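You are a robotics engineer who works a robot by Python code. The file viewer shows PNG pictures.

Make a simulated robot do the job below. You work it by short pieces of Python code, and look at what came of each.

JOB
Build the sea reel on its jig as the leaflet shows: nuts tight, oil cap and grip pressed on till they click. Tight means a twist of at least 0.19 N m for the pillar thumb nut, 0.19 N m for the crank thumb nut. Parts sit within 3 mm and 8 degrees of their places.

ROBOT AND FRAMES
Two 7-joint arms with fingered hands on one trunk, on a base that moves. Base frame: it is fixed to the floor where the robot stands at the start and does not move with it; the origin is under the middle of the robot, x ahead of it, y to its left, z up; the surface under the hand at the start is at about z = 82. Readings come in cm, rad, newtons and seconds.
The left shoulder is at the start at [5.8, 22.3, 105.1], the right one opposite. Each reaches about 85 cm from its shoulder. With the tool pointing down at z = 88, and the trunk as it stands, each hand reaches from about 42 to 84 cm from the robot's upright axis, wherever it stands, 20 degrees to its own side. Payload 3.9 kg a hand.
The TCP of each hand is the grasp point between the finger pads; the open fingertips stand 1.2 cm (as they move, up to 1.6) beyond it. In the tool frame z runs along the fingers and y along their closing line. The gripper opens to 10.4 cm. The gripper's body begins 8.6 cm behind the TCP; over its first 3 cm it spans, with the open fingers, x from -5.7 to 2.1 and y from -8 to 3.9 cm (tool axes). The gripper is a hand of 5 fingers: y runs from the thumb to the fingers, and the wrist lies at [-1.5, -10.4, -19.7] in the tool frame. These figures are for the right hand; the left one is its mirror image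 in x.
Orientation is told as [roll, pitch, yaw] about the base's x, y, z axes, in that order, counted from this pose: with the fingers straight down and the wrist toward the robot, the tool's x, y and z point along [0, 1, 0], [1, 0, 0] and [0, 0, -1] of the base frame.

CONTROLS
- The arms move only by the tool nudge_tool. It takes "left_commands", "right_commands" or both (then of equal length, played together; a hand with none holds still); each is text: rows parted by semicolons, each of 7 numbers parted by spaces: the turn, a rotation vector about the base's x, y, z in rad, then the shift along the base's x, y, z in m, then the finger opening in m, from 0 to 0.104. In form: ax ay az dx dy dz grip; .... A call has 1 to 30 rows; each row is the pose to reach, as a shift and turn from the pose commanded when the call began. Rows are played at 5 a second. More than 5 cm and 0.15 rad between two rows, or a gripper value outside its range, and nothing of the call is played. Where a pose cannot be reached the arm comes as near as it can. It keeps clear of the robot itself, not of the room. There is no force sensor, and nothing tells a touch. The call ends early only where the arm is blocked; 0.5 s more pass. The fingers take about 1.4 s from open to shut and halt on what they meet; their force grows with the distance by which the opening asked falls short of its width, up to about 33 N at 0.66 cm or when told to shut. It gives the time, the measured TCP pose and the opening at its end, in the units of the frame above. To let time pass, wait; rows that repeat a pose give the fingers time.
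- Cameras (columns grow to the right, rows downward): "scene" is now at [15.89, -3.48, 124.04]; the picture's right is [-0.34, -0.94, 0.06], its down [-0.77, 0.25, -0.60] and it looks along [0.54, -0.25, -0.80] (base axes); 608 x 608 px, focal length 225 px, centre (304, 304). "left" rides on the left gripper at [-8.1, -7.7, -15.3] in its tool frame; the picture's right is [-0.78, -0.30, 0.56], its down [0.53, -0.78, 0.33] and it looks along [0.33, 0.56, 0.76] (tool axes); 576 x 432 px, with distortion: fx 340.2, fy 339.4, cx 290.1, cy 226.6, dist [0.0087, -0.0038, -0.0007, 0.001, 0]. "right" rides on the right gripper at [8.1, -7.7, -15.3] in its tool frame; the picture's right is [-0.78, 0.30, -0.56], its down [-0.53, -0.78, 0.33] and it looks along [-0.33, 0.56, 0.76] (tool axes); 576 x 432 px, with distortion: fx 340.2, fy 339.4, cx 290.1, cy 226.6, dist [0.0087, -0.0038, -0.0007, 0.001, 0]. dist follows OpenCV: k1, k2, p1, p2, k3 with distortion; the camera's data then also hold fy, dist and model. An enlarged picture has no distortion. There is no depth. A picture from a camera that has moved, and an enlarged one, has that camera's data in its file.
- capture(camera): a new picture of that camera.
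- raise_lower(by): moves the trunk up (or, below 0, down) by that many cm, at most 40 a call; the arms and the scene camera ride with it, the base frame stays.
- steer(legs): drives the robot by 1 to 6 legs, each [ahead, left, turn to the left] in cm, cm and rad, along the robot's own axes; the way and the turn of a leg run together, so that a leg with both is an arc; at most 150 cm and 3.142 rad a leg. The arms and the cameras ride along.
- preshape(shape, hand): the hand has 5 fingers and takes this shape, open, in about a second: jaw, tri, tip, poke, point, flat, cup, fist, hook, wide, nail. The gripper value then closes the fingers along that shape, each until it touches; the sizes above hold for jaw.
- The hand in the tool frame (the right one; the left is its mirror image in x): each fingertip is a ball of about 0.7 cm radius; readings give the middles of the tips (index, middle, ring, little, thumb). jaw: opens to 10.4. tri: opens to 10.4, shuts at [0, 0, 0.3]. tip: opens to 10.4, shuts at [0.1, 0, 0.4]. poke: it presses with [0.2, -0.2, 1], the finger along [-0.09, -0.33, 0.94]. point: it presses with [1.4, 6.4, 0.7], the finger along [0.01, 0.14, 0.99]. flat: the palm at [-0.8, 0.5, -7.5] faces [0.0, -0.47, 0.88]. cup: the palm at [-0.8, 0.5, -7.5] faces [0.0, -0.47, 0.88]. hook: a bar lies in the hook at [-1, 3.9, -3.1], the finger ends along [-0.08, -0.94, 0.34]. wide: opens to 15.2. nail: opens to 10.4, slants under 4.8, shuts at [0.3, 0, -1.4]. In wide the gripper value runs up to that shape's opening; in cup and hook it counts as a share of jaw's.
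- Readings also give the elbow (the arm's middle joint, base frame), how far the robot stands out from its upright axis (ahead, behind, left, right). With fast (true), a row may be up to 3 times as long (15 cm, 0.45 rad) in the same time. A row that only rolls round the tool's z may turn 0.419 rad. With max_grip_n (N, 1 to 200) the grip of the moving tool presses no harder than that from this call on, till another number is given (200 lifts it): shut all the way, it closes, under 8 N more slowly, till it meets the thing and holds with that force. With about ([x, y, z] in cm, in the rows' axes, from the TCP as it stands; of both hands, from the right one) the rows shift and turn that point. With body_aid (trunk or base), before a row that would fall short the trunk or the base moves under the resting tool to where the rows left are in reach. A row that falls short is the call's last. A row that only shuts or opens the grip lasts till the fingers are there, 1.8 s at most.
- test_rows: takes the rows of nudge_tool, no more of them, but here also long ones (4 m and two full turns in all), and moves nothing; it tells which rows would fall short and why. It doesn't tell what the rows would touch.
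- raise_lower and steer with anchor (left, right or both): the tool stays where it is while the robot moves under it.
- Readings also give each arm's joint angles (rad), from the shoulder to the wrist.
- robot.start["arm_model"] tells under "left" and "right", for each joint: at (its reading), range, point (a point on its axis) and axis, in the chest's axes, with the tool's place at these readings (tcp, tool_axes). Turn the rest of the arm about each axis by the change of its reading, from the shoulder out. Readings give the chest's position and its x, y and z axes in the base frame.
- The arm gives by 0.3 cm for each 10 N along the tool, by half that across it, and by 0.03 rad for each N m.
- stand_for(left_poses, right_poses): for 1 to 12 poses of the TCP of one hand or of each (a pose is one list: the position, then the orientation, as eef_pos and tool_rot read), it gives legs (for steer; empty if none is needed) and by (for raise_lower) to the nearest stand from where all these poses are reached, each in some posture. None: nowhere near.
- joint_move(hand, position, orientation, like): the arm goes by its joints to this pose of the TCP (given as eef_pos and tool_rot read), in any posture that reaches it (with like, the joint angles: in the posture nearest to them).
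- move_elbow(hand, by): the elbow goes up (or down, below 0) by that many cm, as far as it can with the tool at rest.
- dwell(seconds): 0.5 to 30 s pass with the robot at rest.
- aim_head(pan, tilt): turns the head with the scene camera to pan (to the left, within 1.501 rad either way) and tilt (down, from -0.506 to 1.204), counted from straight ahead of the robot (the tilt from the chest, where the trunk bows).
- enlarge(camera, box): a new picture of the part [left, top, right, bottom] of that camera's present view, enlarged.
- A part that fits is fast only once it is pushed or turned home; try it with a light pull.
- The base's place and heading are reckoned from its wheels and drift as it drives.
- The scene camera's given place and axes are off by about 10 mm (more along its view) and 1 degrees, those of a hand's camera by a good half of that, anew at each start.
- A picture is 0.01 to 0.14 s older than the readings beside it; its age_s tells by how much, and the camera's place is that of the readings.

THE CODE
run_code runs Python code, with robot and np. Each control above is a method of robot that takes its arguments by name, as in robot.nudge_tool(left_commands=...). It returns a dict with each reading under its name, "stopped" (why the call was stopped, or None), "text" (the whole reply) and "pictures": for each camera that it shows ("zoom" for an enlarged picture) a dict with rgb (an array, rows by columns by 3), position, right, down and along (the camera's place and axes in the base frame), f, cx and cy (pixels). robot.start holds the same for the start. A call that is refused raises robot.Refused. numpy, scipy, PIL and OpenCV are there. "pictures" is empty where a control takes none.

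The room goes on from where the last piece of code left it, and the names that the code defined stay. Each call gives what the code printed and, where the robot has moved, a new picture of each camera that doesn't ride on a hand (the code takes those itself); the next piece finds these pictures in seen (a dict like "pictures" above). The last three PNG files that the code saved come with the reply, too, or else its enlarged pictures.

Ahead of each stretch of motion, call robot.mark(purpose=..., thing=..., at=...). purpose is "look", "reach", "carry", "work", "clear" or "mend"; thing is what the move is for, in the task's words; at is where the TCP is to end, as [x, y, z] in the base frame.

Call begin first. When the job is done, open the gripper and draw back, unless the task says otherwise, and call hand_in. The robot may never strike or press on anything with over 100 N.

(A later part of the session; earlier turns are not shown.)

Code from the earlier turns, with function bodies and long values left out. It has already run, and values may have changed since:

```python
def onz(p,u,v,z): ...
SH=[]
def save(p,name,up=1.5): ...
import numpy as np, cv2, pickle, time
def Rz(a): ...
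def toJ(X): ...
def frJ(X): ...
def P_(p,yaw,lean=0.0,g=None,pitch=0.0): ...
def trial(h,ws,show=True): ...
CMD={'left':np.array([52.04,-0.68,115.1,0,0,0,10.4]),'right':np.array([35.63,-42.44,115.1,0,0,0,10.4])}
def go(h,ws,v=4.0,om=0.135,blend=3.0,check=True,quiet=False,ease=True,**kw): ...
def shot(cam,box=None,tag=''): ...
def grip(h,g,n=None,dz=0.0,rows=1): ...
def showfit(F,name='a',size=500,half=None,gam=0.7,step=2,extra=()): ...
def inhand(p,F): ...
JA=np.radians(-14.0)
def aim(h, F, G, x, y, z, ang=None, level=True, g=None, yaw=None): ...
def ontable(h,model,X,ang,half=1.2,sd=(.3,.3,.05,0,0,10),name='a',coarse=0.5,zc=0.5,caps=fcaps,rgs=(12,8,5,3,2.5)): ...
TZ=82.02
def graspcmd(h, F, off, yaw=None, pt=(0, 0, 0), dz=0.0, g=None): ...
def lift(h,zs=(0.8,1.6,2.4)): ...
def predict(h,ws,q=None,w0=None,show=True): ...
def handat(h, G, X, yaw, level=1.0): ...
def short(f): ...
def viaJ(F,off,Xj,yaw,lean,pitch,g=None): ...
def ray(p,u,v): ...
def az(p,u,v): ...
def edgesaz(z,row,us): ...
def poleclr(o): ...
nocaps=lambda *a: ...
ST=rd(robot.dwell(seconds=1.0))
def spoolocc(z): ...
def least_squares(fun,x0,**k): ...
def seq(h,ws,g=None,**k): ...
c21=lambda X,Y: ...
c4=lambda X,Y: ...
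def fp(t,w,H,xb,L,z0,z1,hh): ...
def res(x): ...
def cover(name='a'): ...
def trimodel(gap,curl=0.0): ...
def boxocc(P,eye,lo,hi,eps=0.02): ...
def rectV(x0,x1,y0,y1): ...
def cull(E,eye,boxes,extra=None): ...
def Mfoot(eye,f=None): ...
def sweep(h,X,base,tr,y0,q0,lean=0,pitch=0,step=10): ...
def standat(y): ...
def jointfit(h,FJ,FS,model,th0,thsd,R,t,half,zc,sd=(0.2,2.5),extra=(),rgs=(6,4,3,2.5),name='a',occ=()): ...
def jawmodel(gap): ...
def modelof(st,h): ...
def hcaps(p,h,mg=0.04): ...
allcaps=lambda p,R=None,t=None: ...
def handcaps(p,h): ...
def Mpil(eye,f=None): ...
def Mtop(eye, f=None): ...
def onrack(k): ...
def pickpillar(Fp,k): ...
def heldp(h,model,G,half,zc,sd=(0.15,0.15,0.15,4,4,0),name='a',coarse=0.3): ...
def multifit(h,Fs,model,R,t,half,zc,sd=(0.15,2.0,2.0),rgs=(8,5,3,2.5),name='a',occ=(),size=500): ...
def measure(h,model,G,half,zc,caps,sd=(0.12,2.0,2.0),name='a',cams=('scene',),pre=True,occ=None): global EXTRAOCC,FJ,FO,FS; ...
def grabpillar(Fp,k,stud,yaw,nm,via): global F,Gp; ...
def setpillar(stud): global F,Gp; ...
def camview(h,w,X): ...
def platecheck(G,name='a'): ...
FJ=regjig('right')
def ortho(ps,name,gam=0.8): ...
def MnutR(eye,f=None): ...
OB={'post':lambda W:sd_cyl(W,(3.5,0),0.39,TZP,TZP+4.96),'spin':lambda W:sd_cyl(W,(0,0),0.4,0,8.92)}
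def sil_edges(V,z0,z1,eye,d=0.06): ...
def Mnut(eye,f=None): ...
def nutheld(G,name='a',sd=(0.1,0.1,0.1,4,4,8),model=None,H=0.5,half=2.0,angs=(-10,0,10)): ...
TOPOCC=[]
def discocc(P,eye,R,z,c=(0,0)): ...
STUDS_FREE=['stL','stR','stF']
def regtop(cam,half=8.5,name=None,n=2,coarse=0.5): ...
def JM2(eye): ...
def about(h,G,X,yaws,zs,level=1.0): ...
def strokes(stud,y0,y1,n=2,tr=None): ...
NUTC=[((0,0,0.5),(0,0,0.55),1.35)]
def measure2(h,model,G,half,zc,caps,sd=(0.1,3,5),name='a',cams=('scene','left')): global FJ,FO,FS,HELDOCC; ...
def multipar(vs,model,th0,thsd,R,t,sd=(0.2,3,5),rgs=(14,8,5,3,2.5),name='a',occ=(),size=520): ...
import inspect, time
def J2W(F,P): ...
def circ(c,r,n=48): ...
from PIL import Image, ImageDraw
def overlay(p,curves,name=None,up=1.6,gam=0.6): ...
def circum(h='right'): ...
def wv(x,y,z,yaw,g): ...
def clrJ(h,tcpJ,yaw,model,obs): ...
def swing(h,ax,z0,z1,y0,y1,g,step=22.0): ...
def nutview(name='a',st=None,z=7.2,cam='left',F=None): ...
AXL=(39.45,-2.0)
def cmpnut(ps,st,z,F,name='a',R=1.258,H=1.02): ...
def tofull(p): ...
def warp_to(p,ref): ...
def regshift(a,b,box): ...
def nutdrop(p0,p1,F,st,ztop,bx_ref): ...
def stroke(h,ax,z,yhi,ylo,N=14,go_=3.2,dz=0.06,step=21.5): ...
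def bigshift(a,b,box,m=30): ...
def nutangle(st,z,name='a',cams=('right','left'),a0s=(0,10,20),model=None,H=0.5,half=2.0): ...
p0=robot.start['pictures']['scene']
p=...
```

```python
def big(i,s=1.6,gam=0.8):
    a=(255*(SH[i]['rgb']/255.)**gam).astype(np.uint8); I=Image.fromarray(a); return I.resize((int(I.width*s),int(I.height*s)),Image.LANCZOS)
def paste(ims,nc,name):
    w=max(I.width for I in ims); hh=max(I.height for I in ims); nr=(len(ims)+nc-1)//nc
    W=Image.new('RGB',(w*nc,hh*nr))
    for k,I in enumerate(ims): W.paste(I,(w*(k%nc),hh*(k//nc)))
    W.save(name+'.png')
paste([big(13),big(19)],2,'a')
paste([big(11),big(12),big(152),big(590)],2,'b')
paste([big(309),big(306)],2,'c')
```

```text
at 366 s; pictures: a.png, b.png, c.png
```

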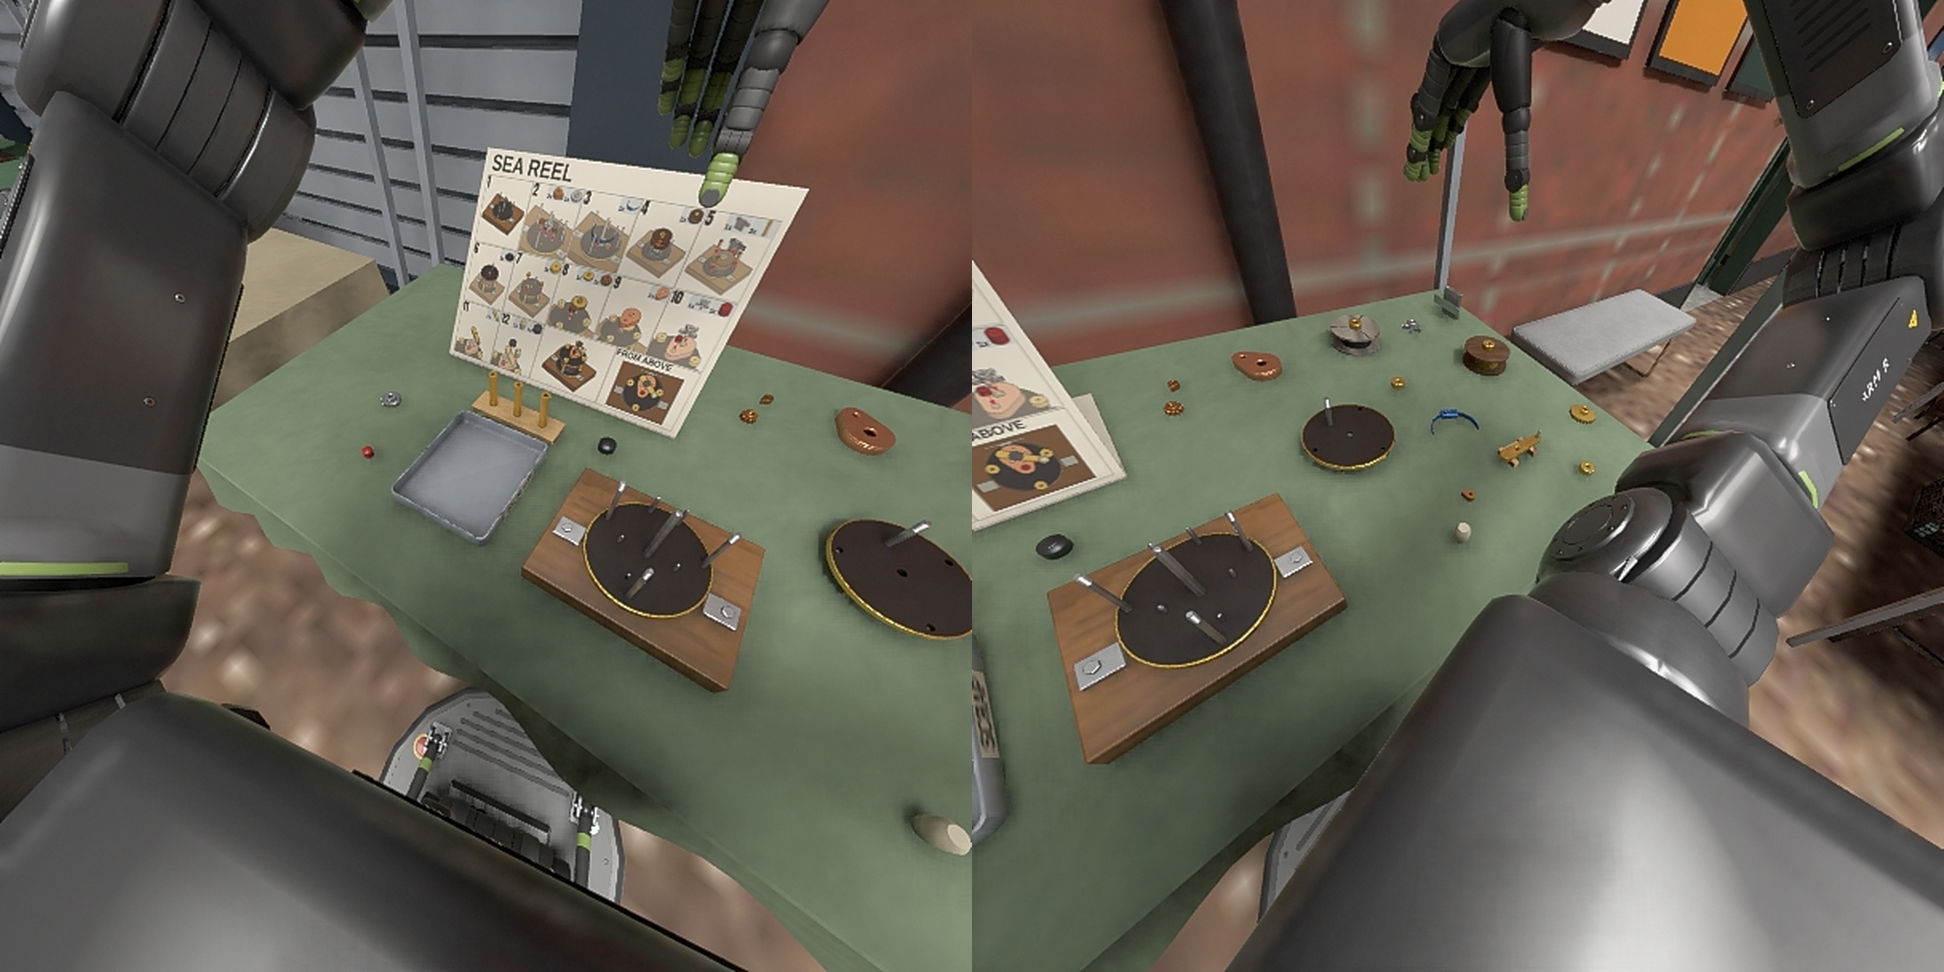

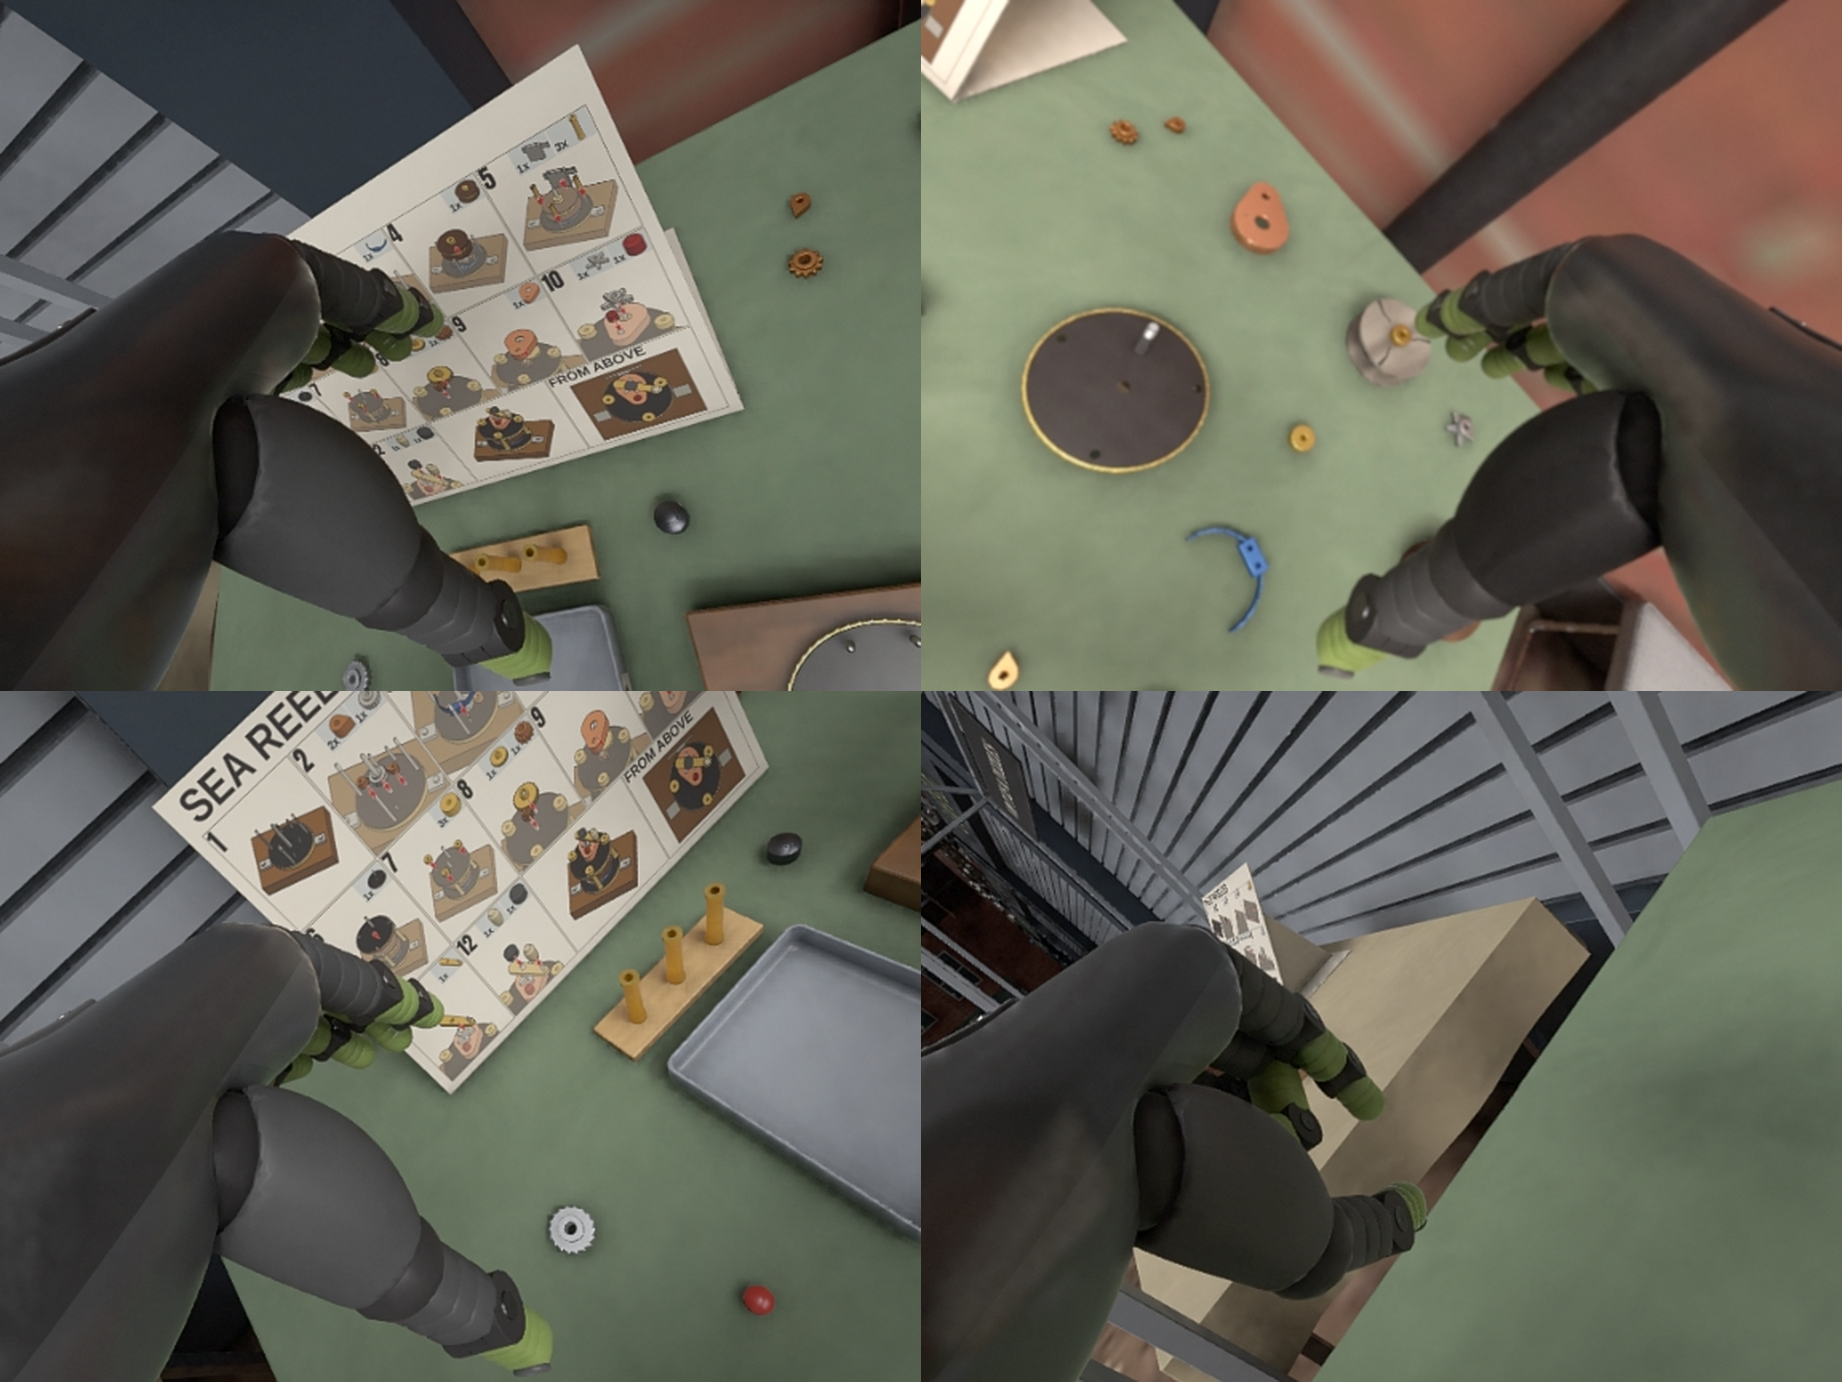

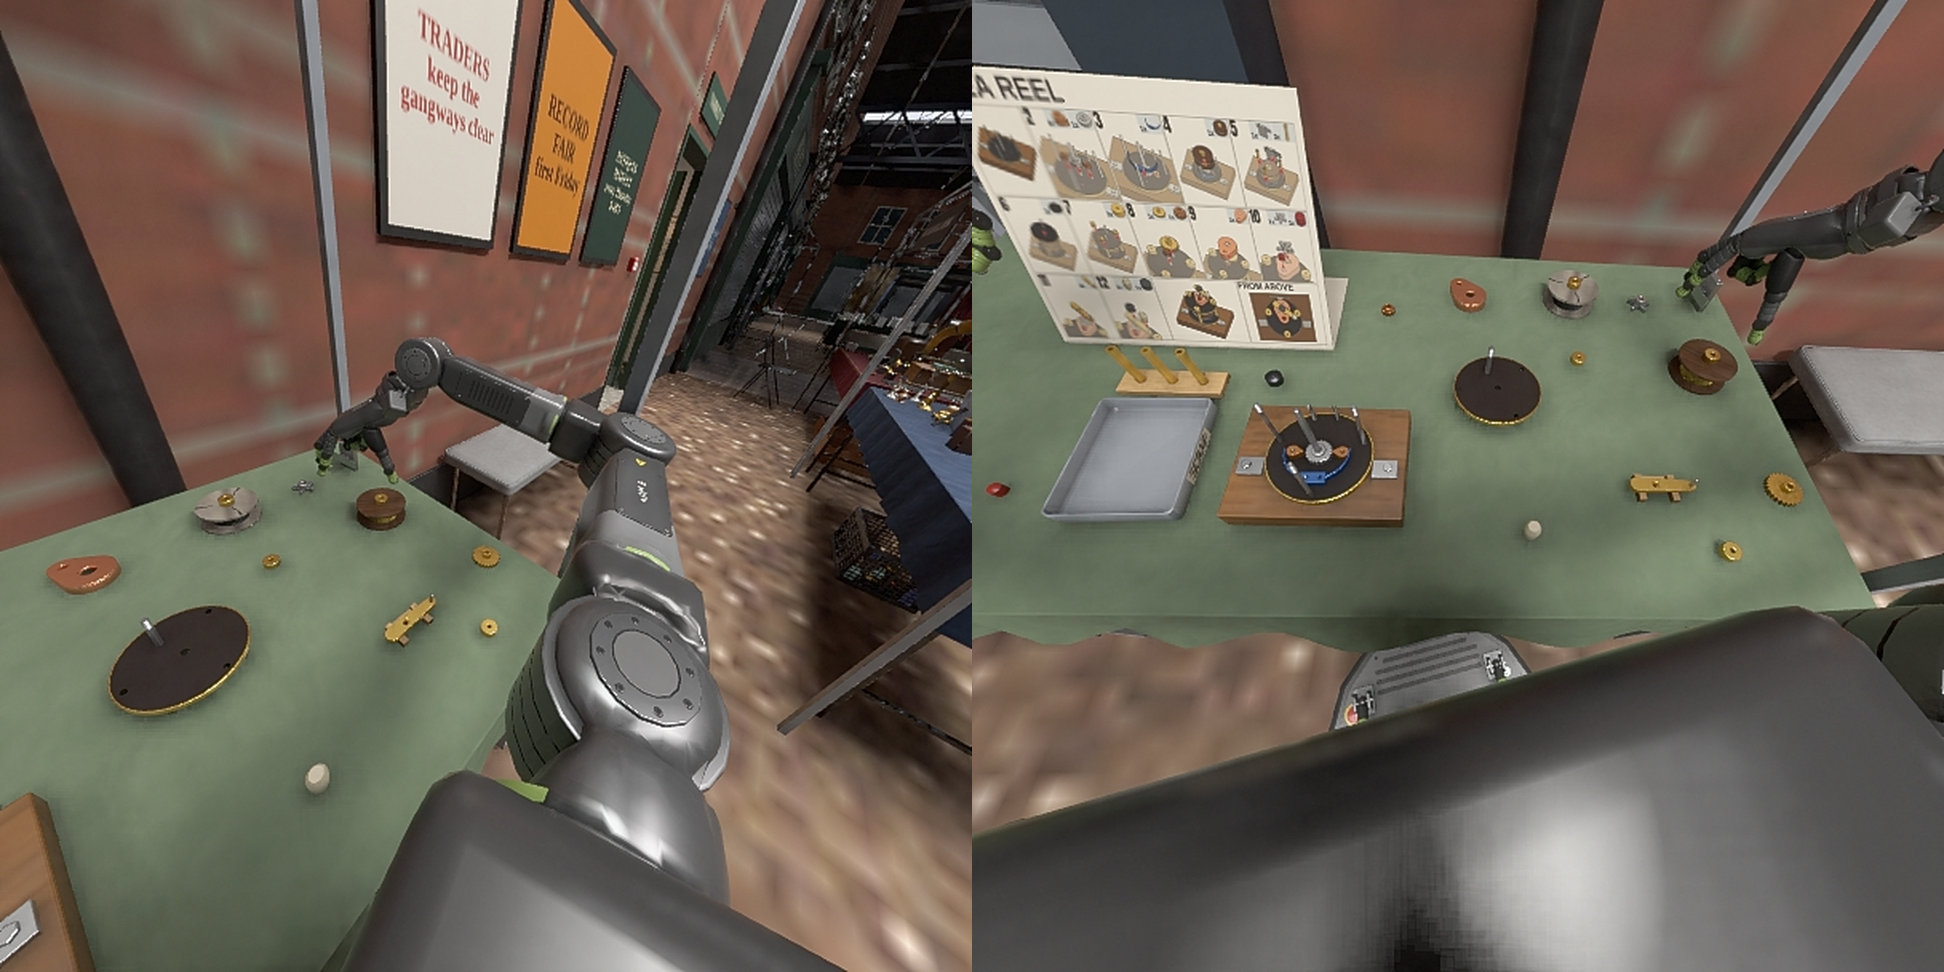

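```python
p=shot('scene',[506,440,608,608]); save(p,'a',1.5)
print(p['rgb'].shape,p['f'])
p12=SH[12]
for uv in [((1125-921)/1.6,42/1.6),((957-921)/1.6,100/1.6),((1175-921)/1.6,1),((1540-921)/1.6,400/1.6),((1174-921)/1.6,125/1.6)]:
    X=onz(p12,uv[0],uv[1],TZ); print(X.round(1),toJ(X).round(1))
for f in (ontable,graspcmd,viaJ,predict,poleclr): print(f.__name__,short(f))
```

```text
(608, 608, 3) 813.2
[ 77.4 -13.9  82. ] [41.5  3.1 82. ]
[59.4 -9.6 82. ] [23.1  2.9 82. ]
[ 87.7 -13.8  82. ] [51.5  5.7 82. ]
[ 72.5 -79.1  82. ] [ 52.5 -61.3  82. ]
[ 72.2 -22.5  82. ] [38.5 -6.6 82. ]
ontable look + NULL h np .array + NULL|self X call1 zc U * + half ('half',) call_kw =>p; register + NULL p, model Rz + NULL np .radians + NULL|self ang call1 call1 X, sd caps, coarse rgs ('caps', 'coarse', 'rgs') call_kw =>F; showfit + NULL F, name call2 F 'ts' store_subscr h CMD contains_op if_false CMD h [] .copy + NULL|self call0 jump_forward None F 'cmd' store_subscr h CMD contains_op if_false print + NULL 'tool' toolRt + NULL p call1 1 [] .round + NULL|self 2 call1 'part in tool' inhand + NULL p, F call2 1 [] .round + NULL|self 2 call1 'shot' p 'id' [] call6 pop_top F RET;
graspcmd toolRt + NULL F 'views' [] 0 [] call1 unpack_sequence =>Rt, tt; F 'cmd' [] =>c, yaw; if_not_none 0 jump_forward yaw, c 3 [] - =>d; Rz + NULL np .radians + NULL|self d call1 call1 =>dR; F 'R' [] np .array + NULL|self pt float call2 @ F 't' [] + dR, Rt @ np .array + NULL|self off float call2 @ - =>td; P_ + NULL c None 3 binary_slice td + tt - dz U * + c 3 [] d + c 4 [] g, c 5 [] call5 RET;
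viaJ toolRt + NULL F 'views' [] 0 [] call1 unpack_sequence =>Rt, tt; F 'cmd' [] =>c; P_ + NULL L0 (0, 0, 0) list_extend yaw, lean g, pitch call5 =>w; Rof + NULL w call1 Rof + NULL c call1 .T @ Rt @ =>R; F 'R' [] np .array + NULL|self Xj float call2 @ F 't' [] + R np .array + NULL|self off float call2 @ - =>td; c None 3 binary_slice td + tt - w None 3 store_slice w RET;
predict np .array + NULL|self q if_not_none ST h '_joint angles' + [] jump_forward q call1 =>q; np .array + NULL|self ST 'chest axes' [] call1 .T =>C; np .array + NULL|self ST 'chest position' [] call1 =>c; L0 =>out; dense + NULL h, ws 2.5 0.09 3 False w0 call7 get_iter for_iter =>w; ik + NULL h, C .T w None 3 binary_slice c - @ C .T Rof + NULL w call1 @ q 30 0.03 call6 unpack_sequence =>q, ok; fk + NULL h, q True call3 2 [] C .T @ c + =>P, out; .append + NULL|self P 3 [] q .copy + NULL|self call0 ok, P 5 [] L4 call1 pop_top jump_backward end_for pop_top min + NULL out <fn> make_function ('key',) call_kw =>lo; show to_bool if_false print + NULL h 'ok' all + NULL <fn> make_function out get_iter call0 call1 'lowest elbow' lo 0 [] .round + NULL|self call0 'end q' q .round + NULL|self 2 call1 'end elbow' out -1 [] 0 [] .round + NULL|self call0 call9 pop_top out RET;
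poleclr (99,) =>best; o get_iter for_iter unpack_sequence =>e, q; =>ok, wr; e None 2 binary_slice =>a, wr; None 2 binary_slice =>b; np .clip + NULL|self POLE a - b, a - @ b, a - b, a - @ / 0 1 call3 =>s; np .linalg .norm + NULL|self a, s b, a - * + POLE - call1 =>d; d, best 0 [] bool(<) if_true jump_backward round + NULL float + NULL d call1 1 call2 e .round + NULL|self 0 call1 L2 =>best; jump_backward end_for pop_top best RET;
at 366 s; pictures: a.png
```

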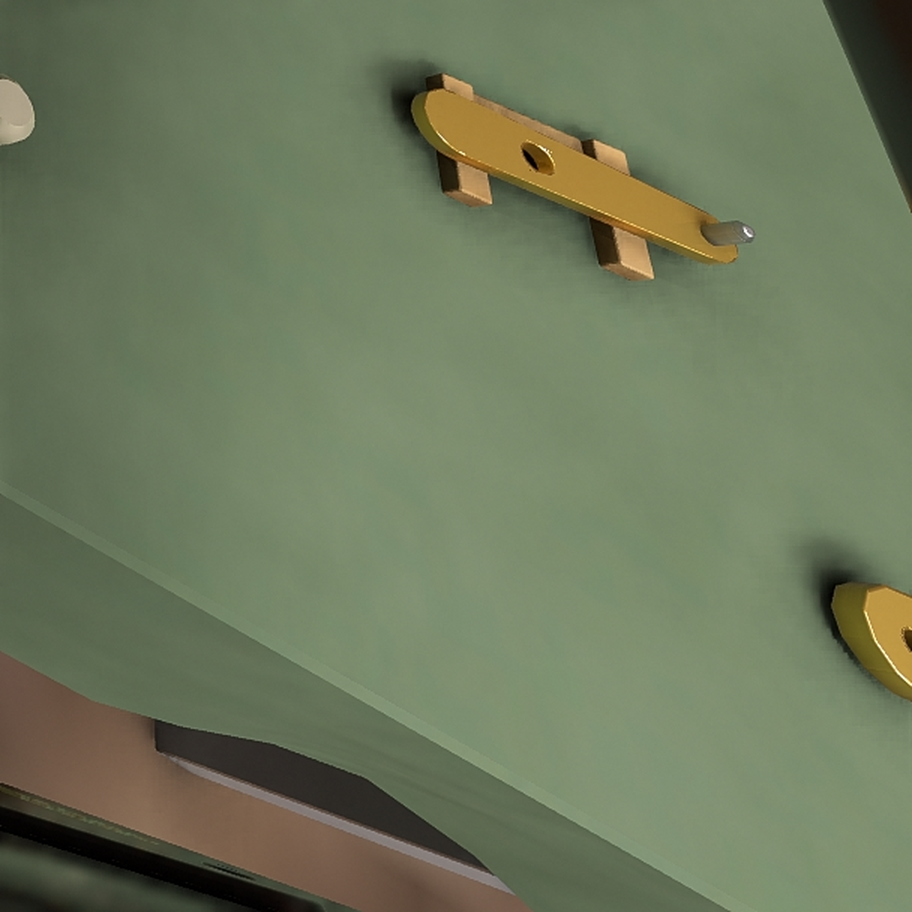

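```python
N2=onz(p,913/1.5,640/1.5,TZ+1.42); print(N2)
c=CMD['right'].copy()
for yaw in (60,90,120,140,160,180):
    ws=[P_([AXL[0],AXL[1],99.5],25,0,3.4),P_([30,-25,100],(25+yaw)/2,0,4),P_([N2[0]+0.5,N2[1]+1,90],yaw,0,4.4),P_([N2[0],N2[1],83.1],yaw,0,3.5)]
    o=predict('right',ws); print(yaw,poleclr(o),trial('right',ws,show=False)[1][:150])
```

```text
[ 12.869 -55.369  83.44 ]
right ok False lowest elbow [-17. -58. 117.] end q [ 1.57  2.16 -2.06  1.92  2.15 -1.   -1.64] end elbow [-17. -58. 117.]
60 (12.5, array([-17., -58., 117.])) right hand would fall short: row 9, 10, 11, 12, 13 (row 9: joint 4 at its end (1 is at the shoulder); short by 2.0 cm and 0.017 rad; another posture o
right ok True lowest elbow [-12. -60. 117.] end q [ 1.58  2.   -2.04  1.84  2.12 -1.27 -1.97] end elbow [-12. -60. 117.]
90 (12.9, array([-12., -60., 117.])) every row is in reach
right ok True lowest elbow [ 32. -37. 118.] end q [ 1.42  1.84 -1.92  1.83  2.04 -1.43 -2.28] end elbow [ -7. -62. 118.]
120 (14.3, array([ -7., -62., 118.])) every row is in reach
right ok True lowest elbow [  5. -62. 117.] end q [ 1.35  1.76 -1.85  1.87  1.91 -1.52 -2.45] end elbow [ -4. -62. 118.]
140 (14.7, array([  3., -62., 117.])) every row is in reach
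right ok True lowest elbow [  7. -62. 117.] end q [ 1.29  1.71 -1.79  1.94  1.76 -1.6  -2.62] end elbow [ -3. -62. 118.]
160 (14.7, array([  3., -62., 117.])) every row is in reach
right ok True lowest elbow [  9. -61. 117.] end q [ 1.25  1.68 -1.76  2.04  1.59 -1.67 -2.79] end elbow [ -2. -62. 118.]
180 (14.7, array([  3., -62., 117.])) every row is in reach
at 366 s; pictures: scene
```

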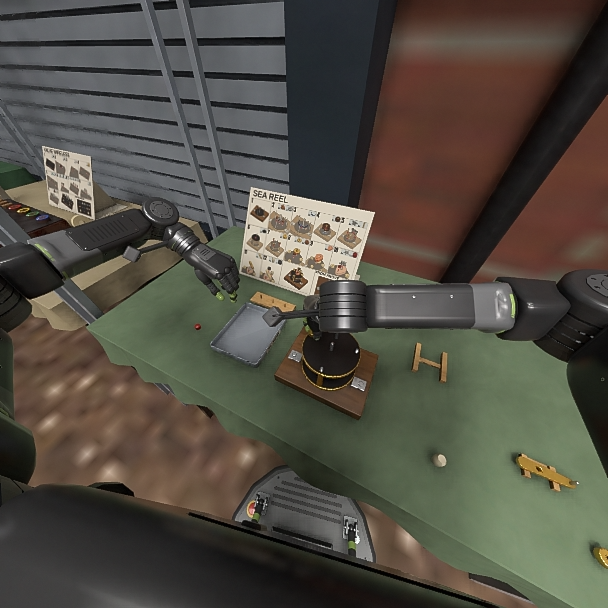

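```python
TOPOCC=list(TOPOCC)+[((1.995,5.475,7.3),(1.995,5.475,7.4),1.4)]
print(STUDS_FREE)
h='right'
robot.mark(purpose='clear',thing='pillar thumb nut',at=[AXL[0],AXL[1],99.5])
grip(h,3.6,200)
robot.mark(purpose='reach',thing='pillar thumb nut',at=[float(N2[0]),float(N2[1]),83.2])
ws=[P_([AXL[0],AXL[1],100],22,0,3.6),P_([30,-25,100],70,0,4),P_([N2[0]+0.3,N2[1]+1,90],128,0,4.2),P_([N2[0]-0.15,N2[1]+0.1,86.0],130,0,4.2)]
o=predict('right',ws); print(poleclr(o))
go(h,ws)
Fn=None
for a in (0,10,20):
    F_=ontable(h,Mnut,[N2[0],N2[1],TZ+0.4],a,half=2.2,sd=(0.5,0.5,0.06,0,0,8),coarse=0.8,caps=lambda p,R,t:handcaps(p,'right'))
    if Fn is None or F_['q'][0]<Fn['q'][0]: Fn=F_
showfit(Fn,'a'); print(Fn['t'],Fn['q'])
```

```text
['stL', 'stR', 'stF']
right t 367.3 at [39.51 -2.11 93.43 20.11  0.06  0.06  3.61] err [ 0.06 -0.11  0.13  0.11  0.06  0.06] q [ 1.57  0.28 -1.68  1.98  0.85 -1.37  1.45] elbow [ 32. -37. 116.]
   tips [[0.89, 2.49, 0.39], [-0.85, 2.53, 0.42], [-2.49, -0.72, -5.65], [-3.73, -0.76, -6.27], [0.03, -2.58, 0.29]] chest [-3.68, -7.59, 117.55]
right ok True lowest elbow [ 32. -37. 118.] end q [ 1.42  1.85 -1.83  1.89  1.98 -1.57 -2.33] end elbow [ -7. -62. 118.]
(14.8, array([  3., -62., 118.]))
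right t 372.2 at [ 12.79 -55.44  86.   129.95   0.11  -0.17   4.02] err [ 0.07 -0.17  0.   -0.05  0.11 -0.17] q [ 1.38  1.84 -1.78  1.9   1.99 -1.57 -2.32] elbow [ -7. -62. 119.]
   tips [[0.88, 2.79, 0.31], [-0.86, 2.77, 0.42], [-2.53, -0.76, -5.46], [-3.73, -0.76, -6.27], [-0.04, -2.84, 0.37]] chest [-3.81, -7.85, 117.53]
t [ 12.82 -55.57  82.4 ] rpy [0.  0.  5.7] q (0.2, 168, 168) sd [0.   0.02 0.03 0.   0.   0.83]
tool [ 12.86 -55.41  85.91] part in tool [ 0.13 -0.11  3.51] shot 726
t [ 12.82 -55.58  82.4 ] rpy [0.  0.  5.9] q (0.21, 168, 168) sd [0.   0.02 0.03 0.   0.   0.83]
tool [ 12.86 -55.41  85.91] part in tool [ 0.13 -0.11  3.51] shot 727
t [ 12.82 -55.58  82.41] rpy [0.  0.  7.1] q (0.18, 168, 168) sd [0.   0.02 0.03 0.   0.   0.85]
tool [ 12.86 -55.41  85.91] part in tool [ 0.13 -0.11  3.5 ] shot 728
t [ 12.82 -55.58  82.41] rpy [0.  0.  7.1] q (0.18, 168, 168) sd [0.   0.02 0.03 0.   0.   0.85]
[ 12.818 -55.578  82.405] (0.18, 168, 168)
at 372 s; pictures: scene, a.png
```

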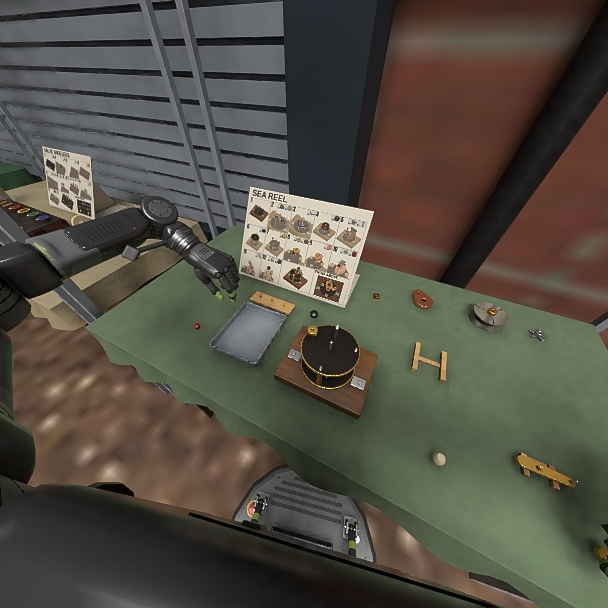

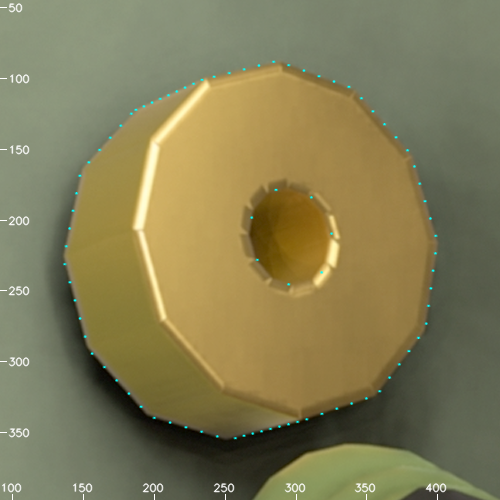

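```python
pw=shot('right'); save(pw,'b',1.6)
w=graspcmd(h,Fn,(0.0,-0.05,0.85),g=3.5); print(w)
mid=w.copy(); mid[2]+=1.3; mid[6]=3.9
go(h,[mid,w],v=2.0,blend=0.5)
F_=ontable(h,Mnut,Fn['t'],7,half=2.2,sd=(0.2,0.2,0.06,0,0,8),coarse=0.3,caps=lambda p,R,t:handcaps(p,'right'))
G0=inhand(F_['views'][0],F_); print(G0[1])
```

```text
[ 12.65  -55.398  83.346 130.      0.      0.      3.5  ]
right t 373.1 at [ 12.82 -55.53  83.36 129.95   0.23  -0.17   3.32] err [ 0.17 -0.13  0.01 -0.05  0.23 -0.17] q [ 1.35  1.8  -1.84  1.86  1.98 -1.48 -2.35] elbow [ -6. -62. 118.]
   tips [[0.95, 2.34, 0.44], [-0.81, 2.42, 0.42], [-2.5, -0.78, -5.58], [-3.62, -0.82, -6.25], [-0.02, -2.3, 0.33]] chest [-3.8, -7.85, 117.53]
t [ 12.59 -55.4   82.43] rpy [0.  0.  4.2] q (0.25, 161, 168) sd [0.   0.02 0.03 0.   0.   0.9 ]
tool [ 12.83 -55.52  83.3 ] part in tool [0.11 0.24 0.87] shot 730
[0.107 0.239 0.873]
at 373 s; pictures: scene, b.png, a.png
```

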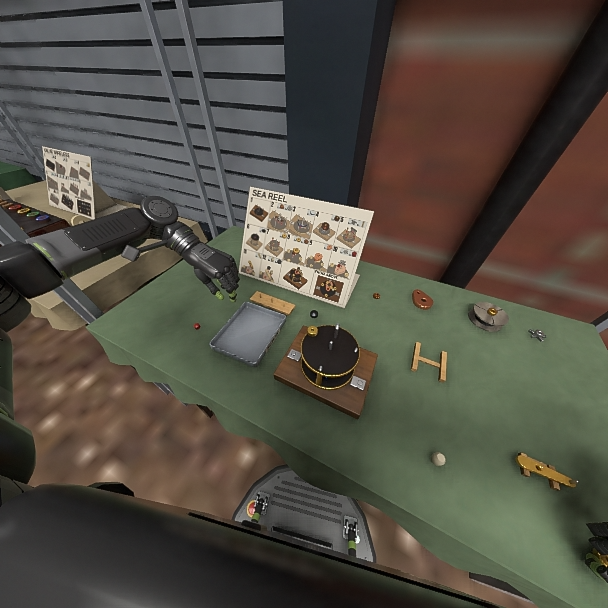

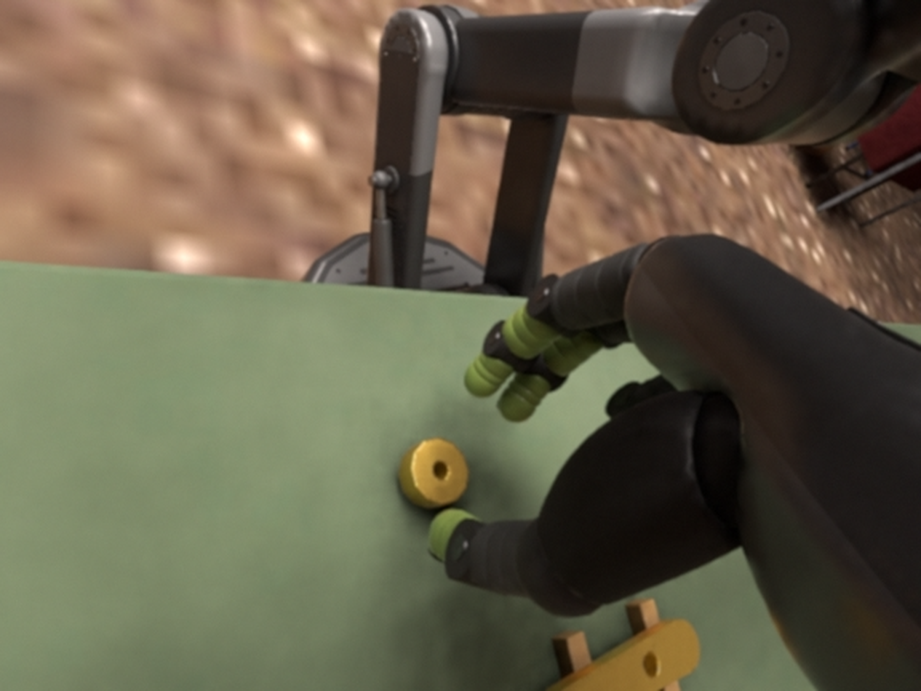

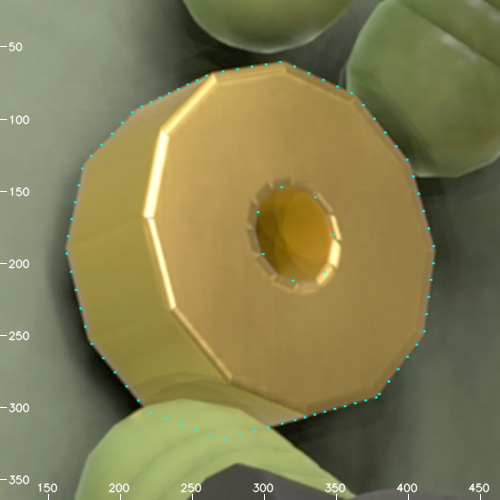

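```python
w=graspcmd(h,F_,(0.02,-0.03,0.85),g=3.5)
w2=w.copy(); w2[6]=0
seq(h,[w,w2],max_grip_n=12)
print(circum(),ST['right_fingertips'])
robot.mark(purpose='carry',thing='pillar thumb nut',at=[float(x) for x in frJ([1.995,-5.475,8.6])[:2]]+[94.6])
lift(h,(0.8,1.8,3.0))
G0=(G0[0],np.r_[circum()[0],0.85])
Gn=nutheld(G0)
print(Gn)
```

```text
right t 374.4 at [ 12.54 -55.34  83.33 129.95   0.11  -0.06   1.93] err [ 0.13 -0.09  0.01 -0.05  0.11 -0.06] q [ 1.35  1.81 -1.84  1.87  1.98 -1.48 -2.35] elbow [ -6. -62. 118.]
(array([0.131, 0.066]), np.float64(1.7791433886277561), np.float64(0.3833333333333333)) [[0.9, 1.67, 0.41], [-0.85, 1.55, 0.43], [-2.59, -0.66, -5.65], [-3.63, -0.73, -6.25], [0.02, -1.71, 0.31]]
right t 375.5 at [ 12.43 -55.34  86.46 129.83   0.11  -0.06   1.85] err [ 0.02 -0.09  0.14 -0.17  0.11 -0.06] q [ 1.36  1.86 -1.76  1.92  2.   -1.57 -2.32] elbow [ -7. -62. 119.]
   tips [[0.85, 1.69, 0.35], [-0.95, 1.61, 0.45], [-2.53, -0.56, -6.42], [-3.55, -0.57, -6.98], [-0.02, -1.51, 0.33]] chest [-3.83, -7.84, 117.53]
t [ 12.32 -55.15  85.46] rpy [-0.6 -2.   2.7] q (0.22, 77, 77) sd [0.01 0.04 0.04 1.06 1.07 1.33]
in hand [0.   0.23 0.9 ] tilt in tool [1.2 1.6] turned [ 1.4 -1.1  1.4] [[0.85, 1.69, 0.35], [-0.95, 1.61, 0.45], [-2.53, -0.56, -6.42], [-3.55, -0.57, -6.98], [-0.02, -1.51, 0.33]] 1.85
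(array([[-0.796, -0.604,  0.022],
       [-0.604,  0.797,  0.028],
       [-0.034,  0.009, -0.999]]), array([0.001, 0.23 , 0.898]))
at 375 s; pictures: scene, a.png
```

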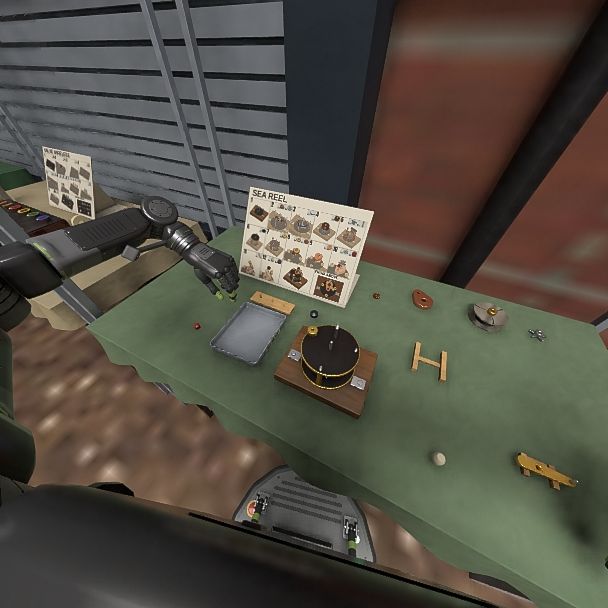

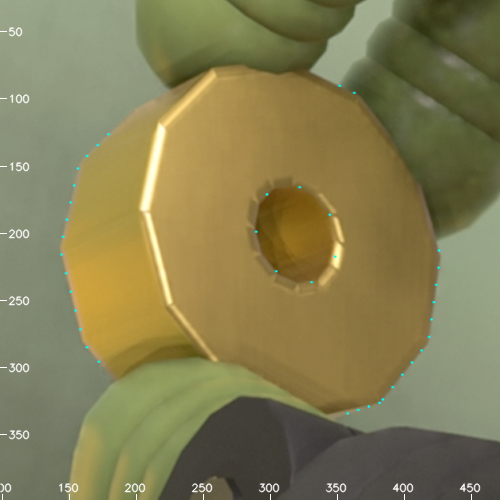

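```python
stR=(1.995,-5.475); stF=(-5.815,0)
for g in (1.5,3.3):
  for z in (9.3,7.7):
    print(g,z,[(y,clrJ('right',(1.995,-5.475,z),y,trimodel(g),OB)[0]) for y in (110,100,95,90,80,60,30,0,-30,-50,-70,-80,-90)])
AXR=np.array(AXL)+Rz(JA)[:2,:2]@np.array([0,-10.95]); print(AXR)
zk=lambda zj: 93.8-0.92-7.2+zj   # commanded base z of a jig height
wt=handat(h,Gn,[AXR[0],AXR[1],zk(8.3)],92); print(wt)
ws=[P_([15,-50,93],125),P_([32,-19,97.5],96,wt[4],None,wt[5]),wt+np.r_[0,0,1.2,0,0,0,0],wt]
for w in ws: w[6]=0
o=predict(h,ws+[wv(AXR[0],AXR[1],93.5,y,0) for y in (60,20,-20,-70)]); print(poleclr(o))
print(trial(h,ws+[wv(AXR[0],AXR[1],93.5,y,0) for y in (60,20,-20,-80)],show=False)[1])
```

```text
1.5 9.3 [(110, (1.51, 'post:9')), (100, (1.46, 'post:9')), (95, (1.51, 'post:9')), (90, (1.63, 'post:9')), (80, (1.49, 'post:8')), (60, (1.67, 'post:2')), (30, (1.8, 'post:2')), (0, (3.04, 'post:1')), (-30, (3.81, 'spin:3')), (-50, (3.17, 'spin:4')), (-70, (2.68, 'spin:4')), (-80, (2.58, 'spin:4')), (-90, (2.2, 'post:4'))]
1.5 7.7 [(110, (0.32, 'post:12')), (100, (0.48, 'post:9')), (95, (0.58, 'post:9')), (90, (0.77, 'post:9')), (80, (1.17, 'post:8')), (60, (1.37, 'post:2')), (30, (1.49, 'post:2')), (0, (2.91, 'post:2')), (-30, (3.47, 'spin:4')), (-50, (2.62, 'spin:4')), (-70, (2.05, 'spin:4')), (-80, (1.93, 'spin:4')), (-90, (1.96, 'spin:4'))]
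3.3 9.3 [(110, (1.51, 'post:9')), (100, (1.46, 'post:9')), (95, (1.51, 'post:9')), (90, (1.34, 'post:7')), (80, (1.11, 'post:7')), (60, (1.29, 'post:2')), (30, (1.52, 'post:1')), (0, (3.01, 'post:0')), (-30, (3.61, 'spin:3')), (-50, (2.75, 'spin:3')), (-70, (2.13, 'spin:3')), (-80, (2.0, 'spin:3')), (-90, (1.88, 'post:4'))]
3.3 7.7 [(110, (0.32, 'post:12')), (100, (0.48, 'post:9')), (95, (0.58, 'post:9')), (90, (0.77, 'post:9')), (80, (0.77, 'post:8')), (60, (0.94, 'post:2')), (30, (1.25, 'post:2')), (0, (2.95, 'post:2')), (-30, (3.41, 'spin:4')), (-50, (2.29, 'spin:4')), (-70, (1.46, 'spin:4')), (-80, (1.27, 'spin:4')), (-90, (1.32, 'spin:4'))]
[ 36.801 -12.625]
[ 36.83  -12.879  94.871  91.982   1.244  -1.626     nan]
right ok True lowest elbow [ 31. -40. 114.] end q [ 1.69  0.15 -1.79  1.83  1.43 -1.98  2.87] end elbow [ 33. -33. 120.]
(14.5, array([  3., -63., 117.]))
every row is in reach
at 375 s; pictures: scene
```

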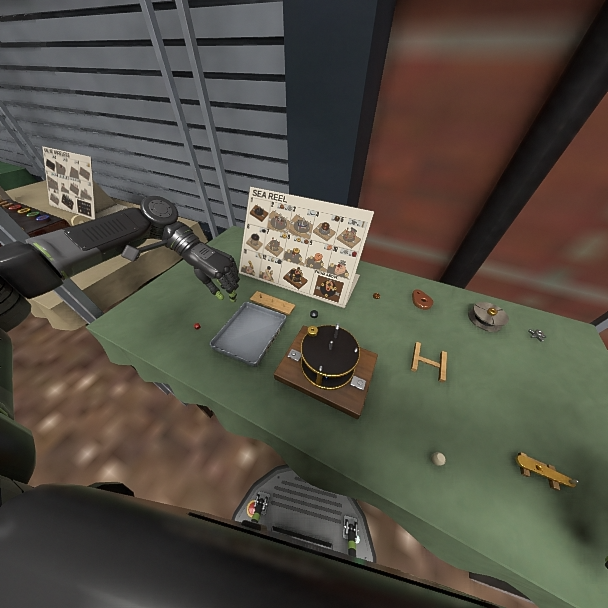

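```python
wt=handat(h,Gn,[AXR[0],AXR[1],zk(8.2)],90); wt[6]=0
ws=[P_([15,-50,93],125,0,0),P_([33,-18,97.5],94,wt[4],0,wt[5]),wt+np.r_[0,0,1.2,0,0,0,0],wt]
go(h,ws)
STUDS_FREE=['stR','stF']
Gn,F=measure2(h,Mnut,Gn,2.0,0.5,NUTC)
```

```text
right t 379.6 at [ 36.95 -12.92  94.7   89.95   1.03  -1.66   1.83] err [ 0.13 -0.04 -0.07 -0.03 -0.21 -0.04] q [ 1.58  0.75 -1.65  1.93  1.85 -0.88 -0.52] elbow [ 26. -51. 117.]
   tips [[0.9, 1.65, 0.43], [-0.95, 1.61, 0.45], [-2.53, -0.42, -6.64], [-3.73, -0.64, -7.1], [-0.02, -1.51, 0.33]] chest [-3.72, -7.76, 117.62]
t [36.39 -6.99 85.73] rpy [ -0.1  -0.2 -13.7] q (0.44, 544, 582) sd [0.01 0.01 0.01 0.06 0.08 0.09]
t [36.53 -6.82 85.6 ] rpy [ -0.1  -0.3 -14.1] q (0.25, 743, 754) sd [0.03 0.01 0.05 0.09 0.1  0.09]
t [36.35 -7.1  85.79] rpy [ -0.3  -0.1 -14.3] q (0.31, 880, 889) sd [0.01 0.02 0.01 0.04 0.05 0.08]
hand only: part in jig [ 1.98 -5.39  8.05] [  0.1   0.1 -23.5]
t [ 1.98 -5.45  8.1 ] rpy [ -0.4   0.2 -23.4] q [('right', 0.2, 76), ('scene', 0.49, 79), ('left', 0.53, 7)] sd [0.01 0.01 0.01 0.67 0.57 0.84]
   in hand [0.01 0.17 0.85] shift [ 0.01 -0.06 -0.05] turned [ 0.3  0.4 -0.1]
at 380 s; pictures: scene, a.png
```

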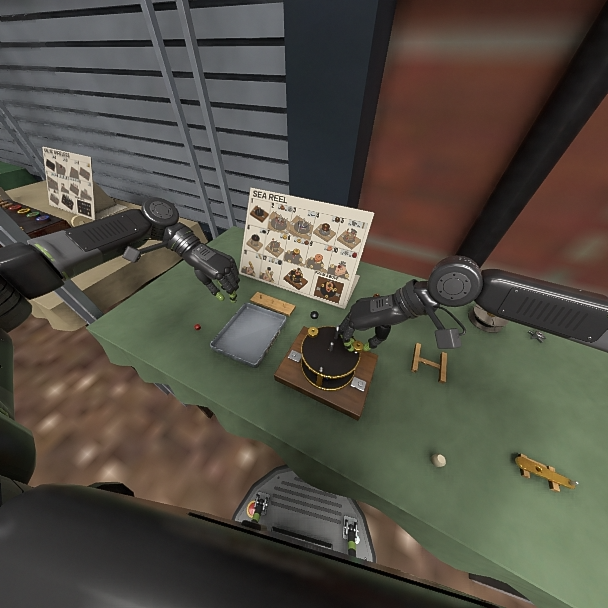

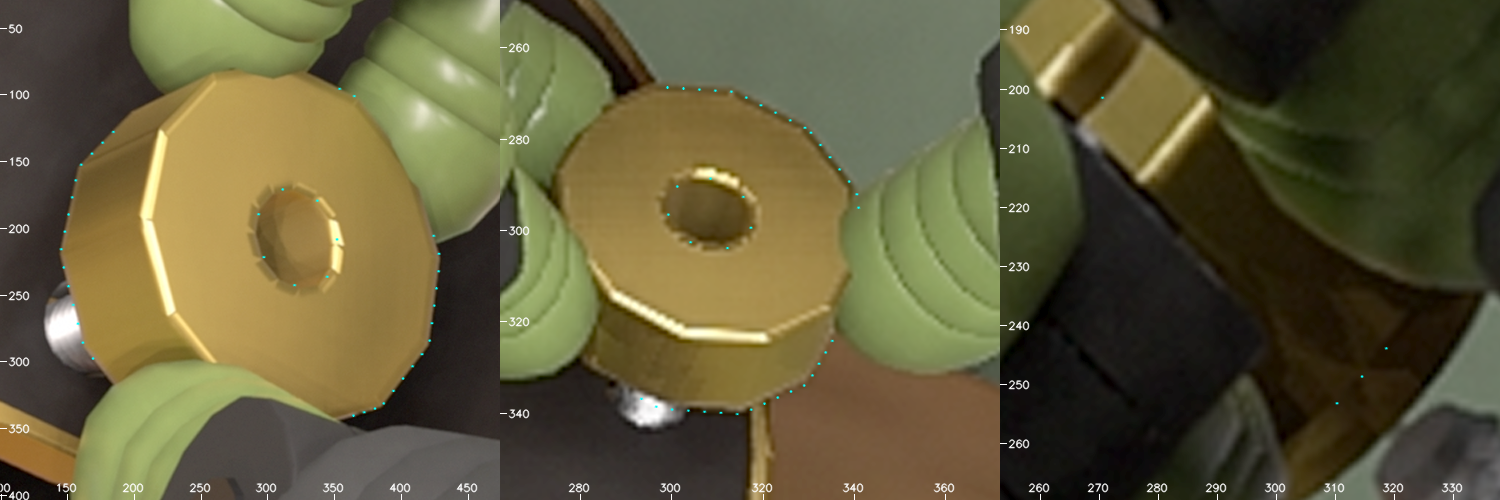

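```python
w=aim(h,FJ,Gn,1.995,-5.48,7.12,g=0)
c=CMD[h].copy()
W=[c+(w-c)*np.array([1,1,s,1,1,1,1]) for s in (0.25,0.5,0.7,0.87,1.0)]
seq(h,W)
Gn,F=measure2(h,Mnut,Gn,2.0,0.5,NUTC)
```

```text
right t 381.0 at [ 37.04 -12.88  93.94  89.95   0.69  -1.83   1.83] err [ 0.21  0.04  0.15 -0.04 -0.14 -0.03] q [ 1.57  0.76 -1.66  1.93  1.83 -0.87 -0.52] elbow [ 25. -51. 116.]
t [36.44 -6.85 85.78] rpy [ -0.   -0.1 -13.7] q (0.48, 535, 575) sd [0.01 0.01 0.01 0.06 0.08 0.09]
t [36.53 -6.82 85.6 ] rpy [ -0.1  -0.3 -14.1] q (0.26, 758, 763) sd [0.03 0.01 0.05 0.09 0.1  0.09]
t [36.33 -7.1  85.78] rpy [ -0.3  -0.1 -14.4] q (0.26, 840, 845) sd [0.01 0.02 0.01 0.04 0.05 0.08]
hand only: part in jig [ 2.   -5.54  7.21] [ -0.   -0.1 -23.4]
t [ 2.01 -5.5   7.23] rpy [  0.5  -0.4 -23. ] q [('right', 0.23, 80), ('scene', 0.29, 78), ('left', 0.16, 9)] sd [0.01 0.01 0.01 0.64 0.57 0.8 ]
   in hand [-0.    0.21  0.82] shift [-0.02  0.03 -0.02] turned [-0.3 -0.6 -0.4]
at 381 s; pictures: scene, a.png
```

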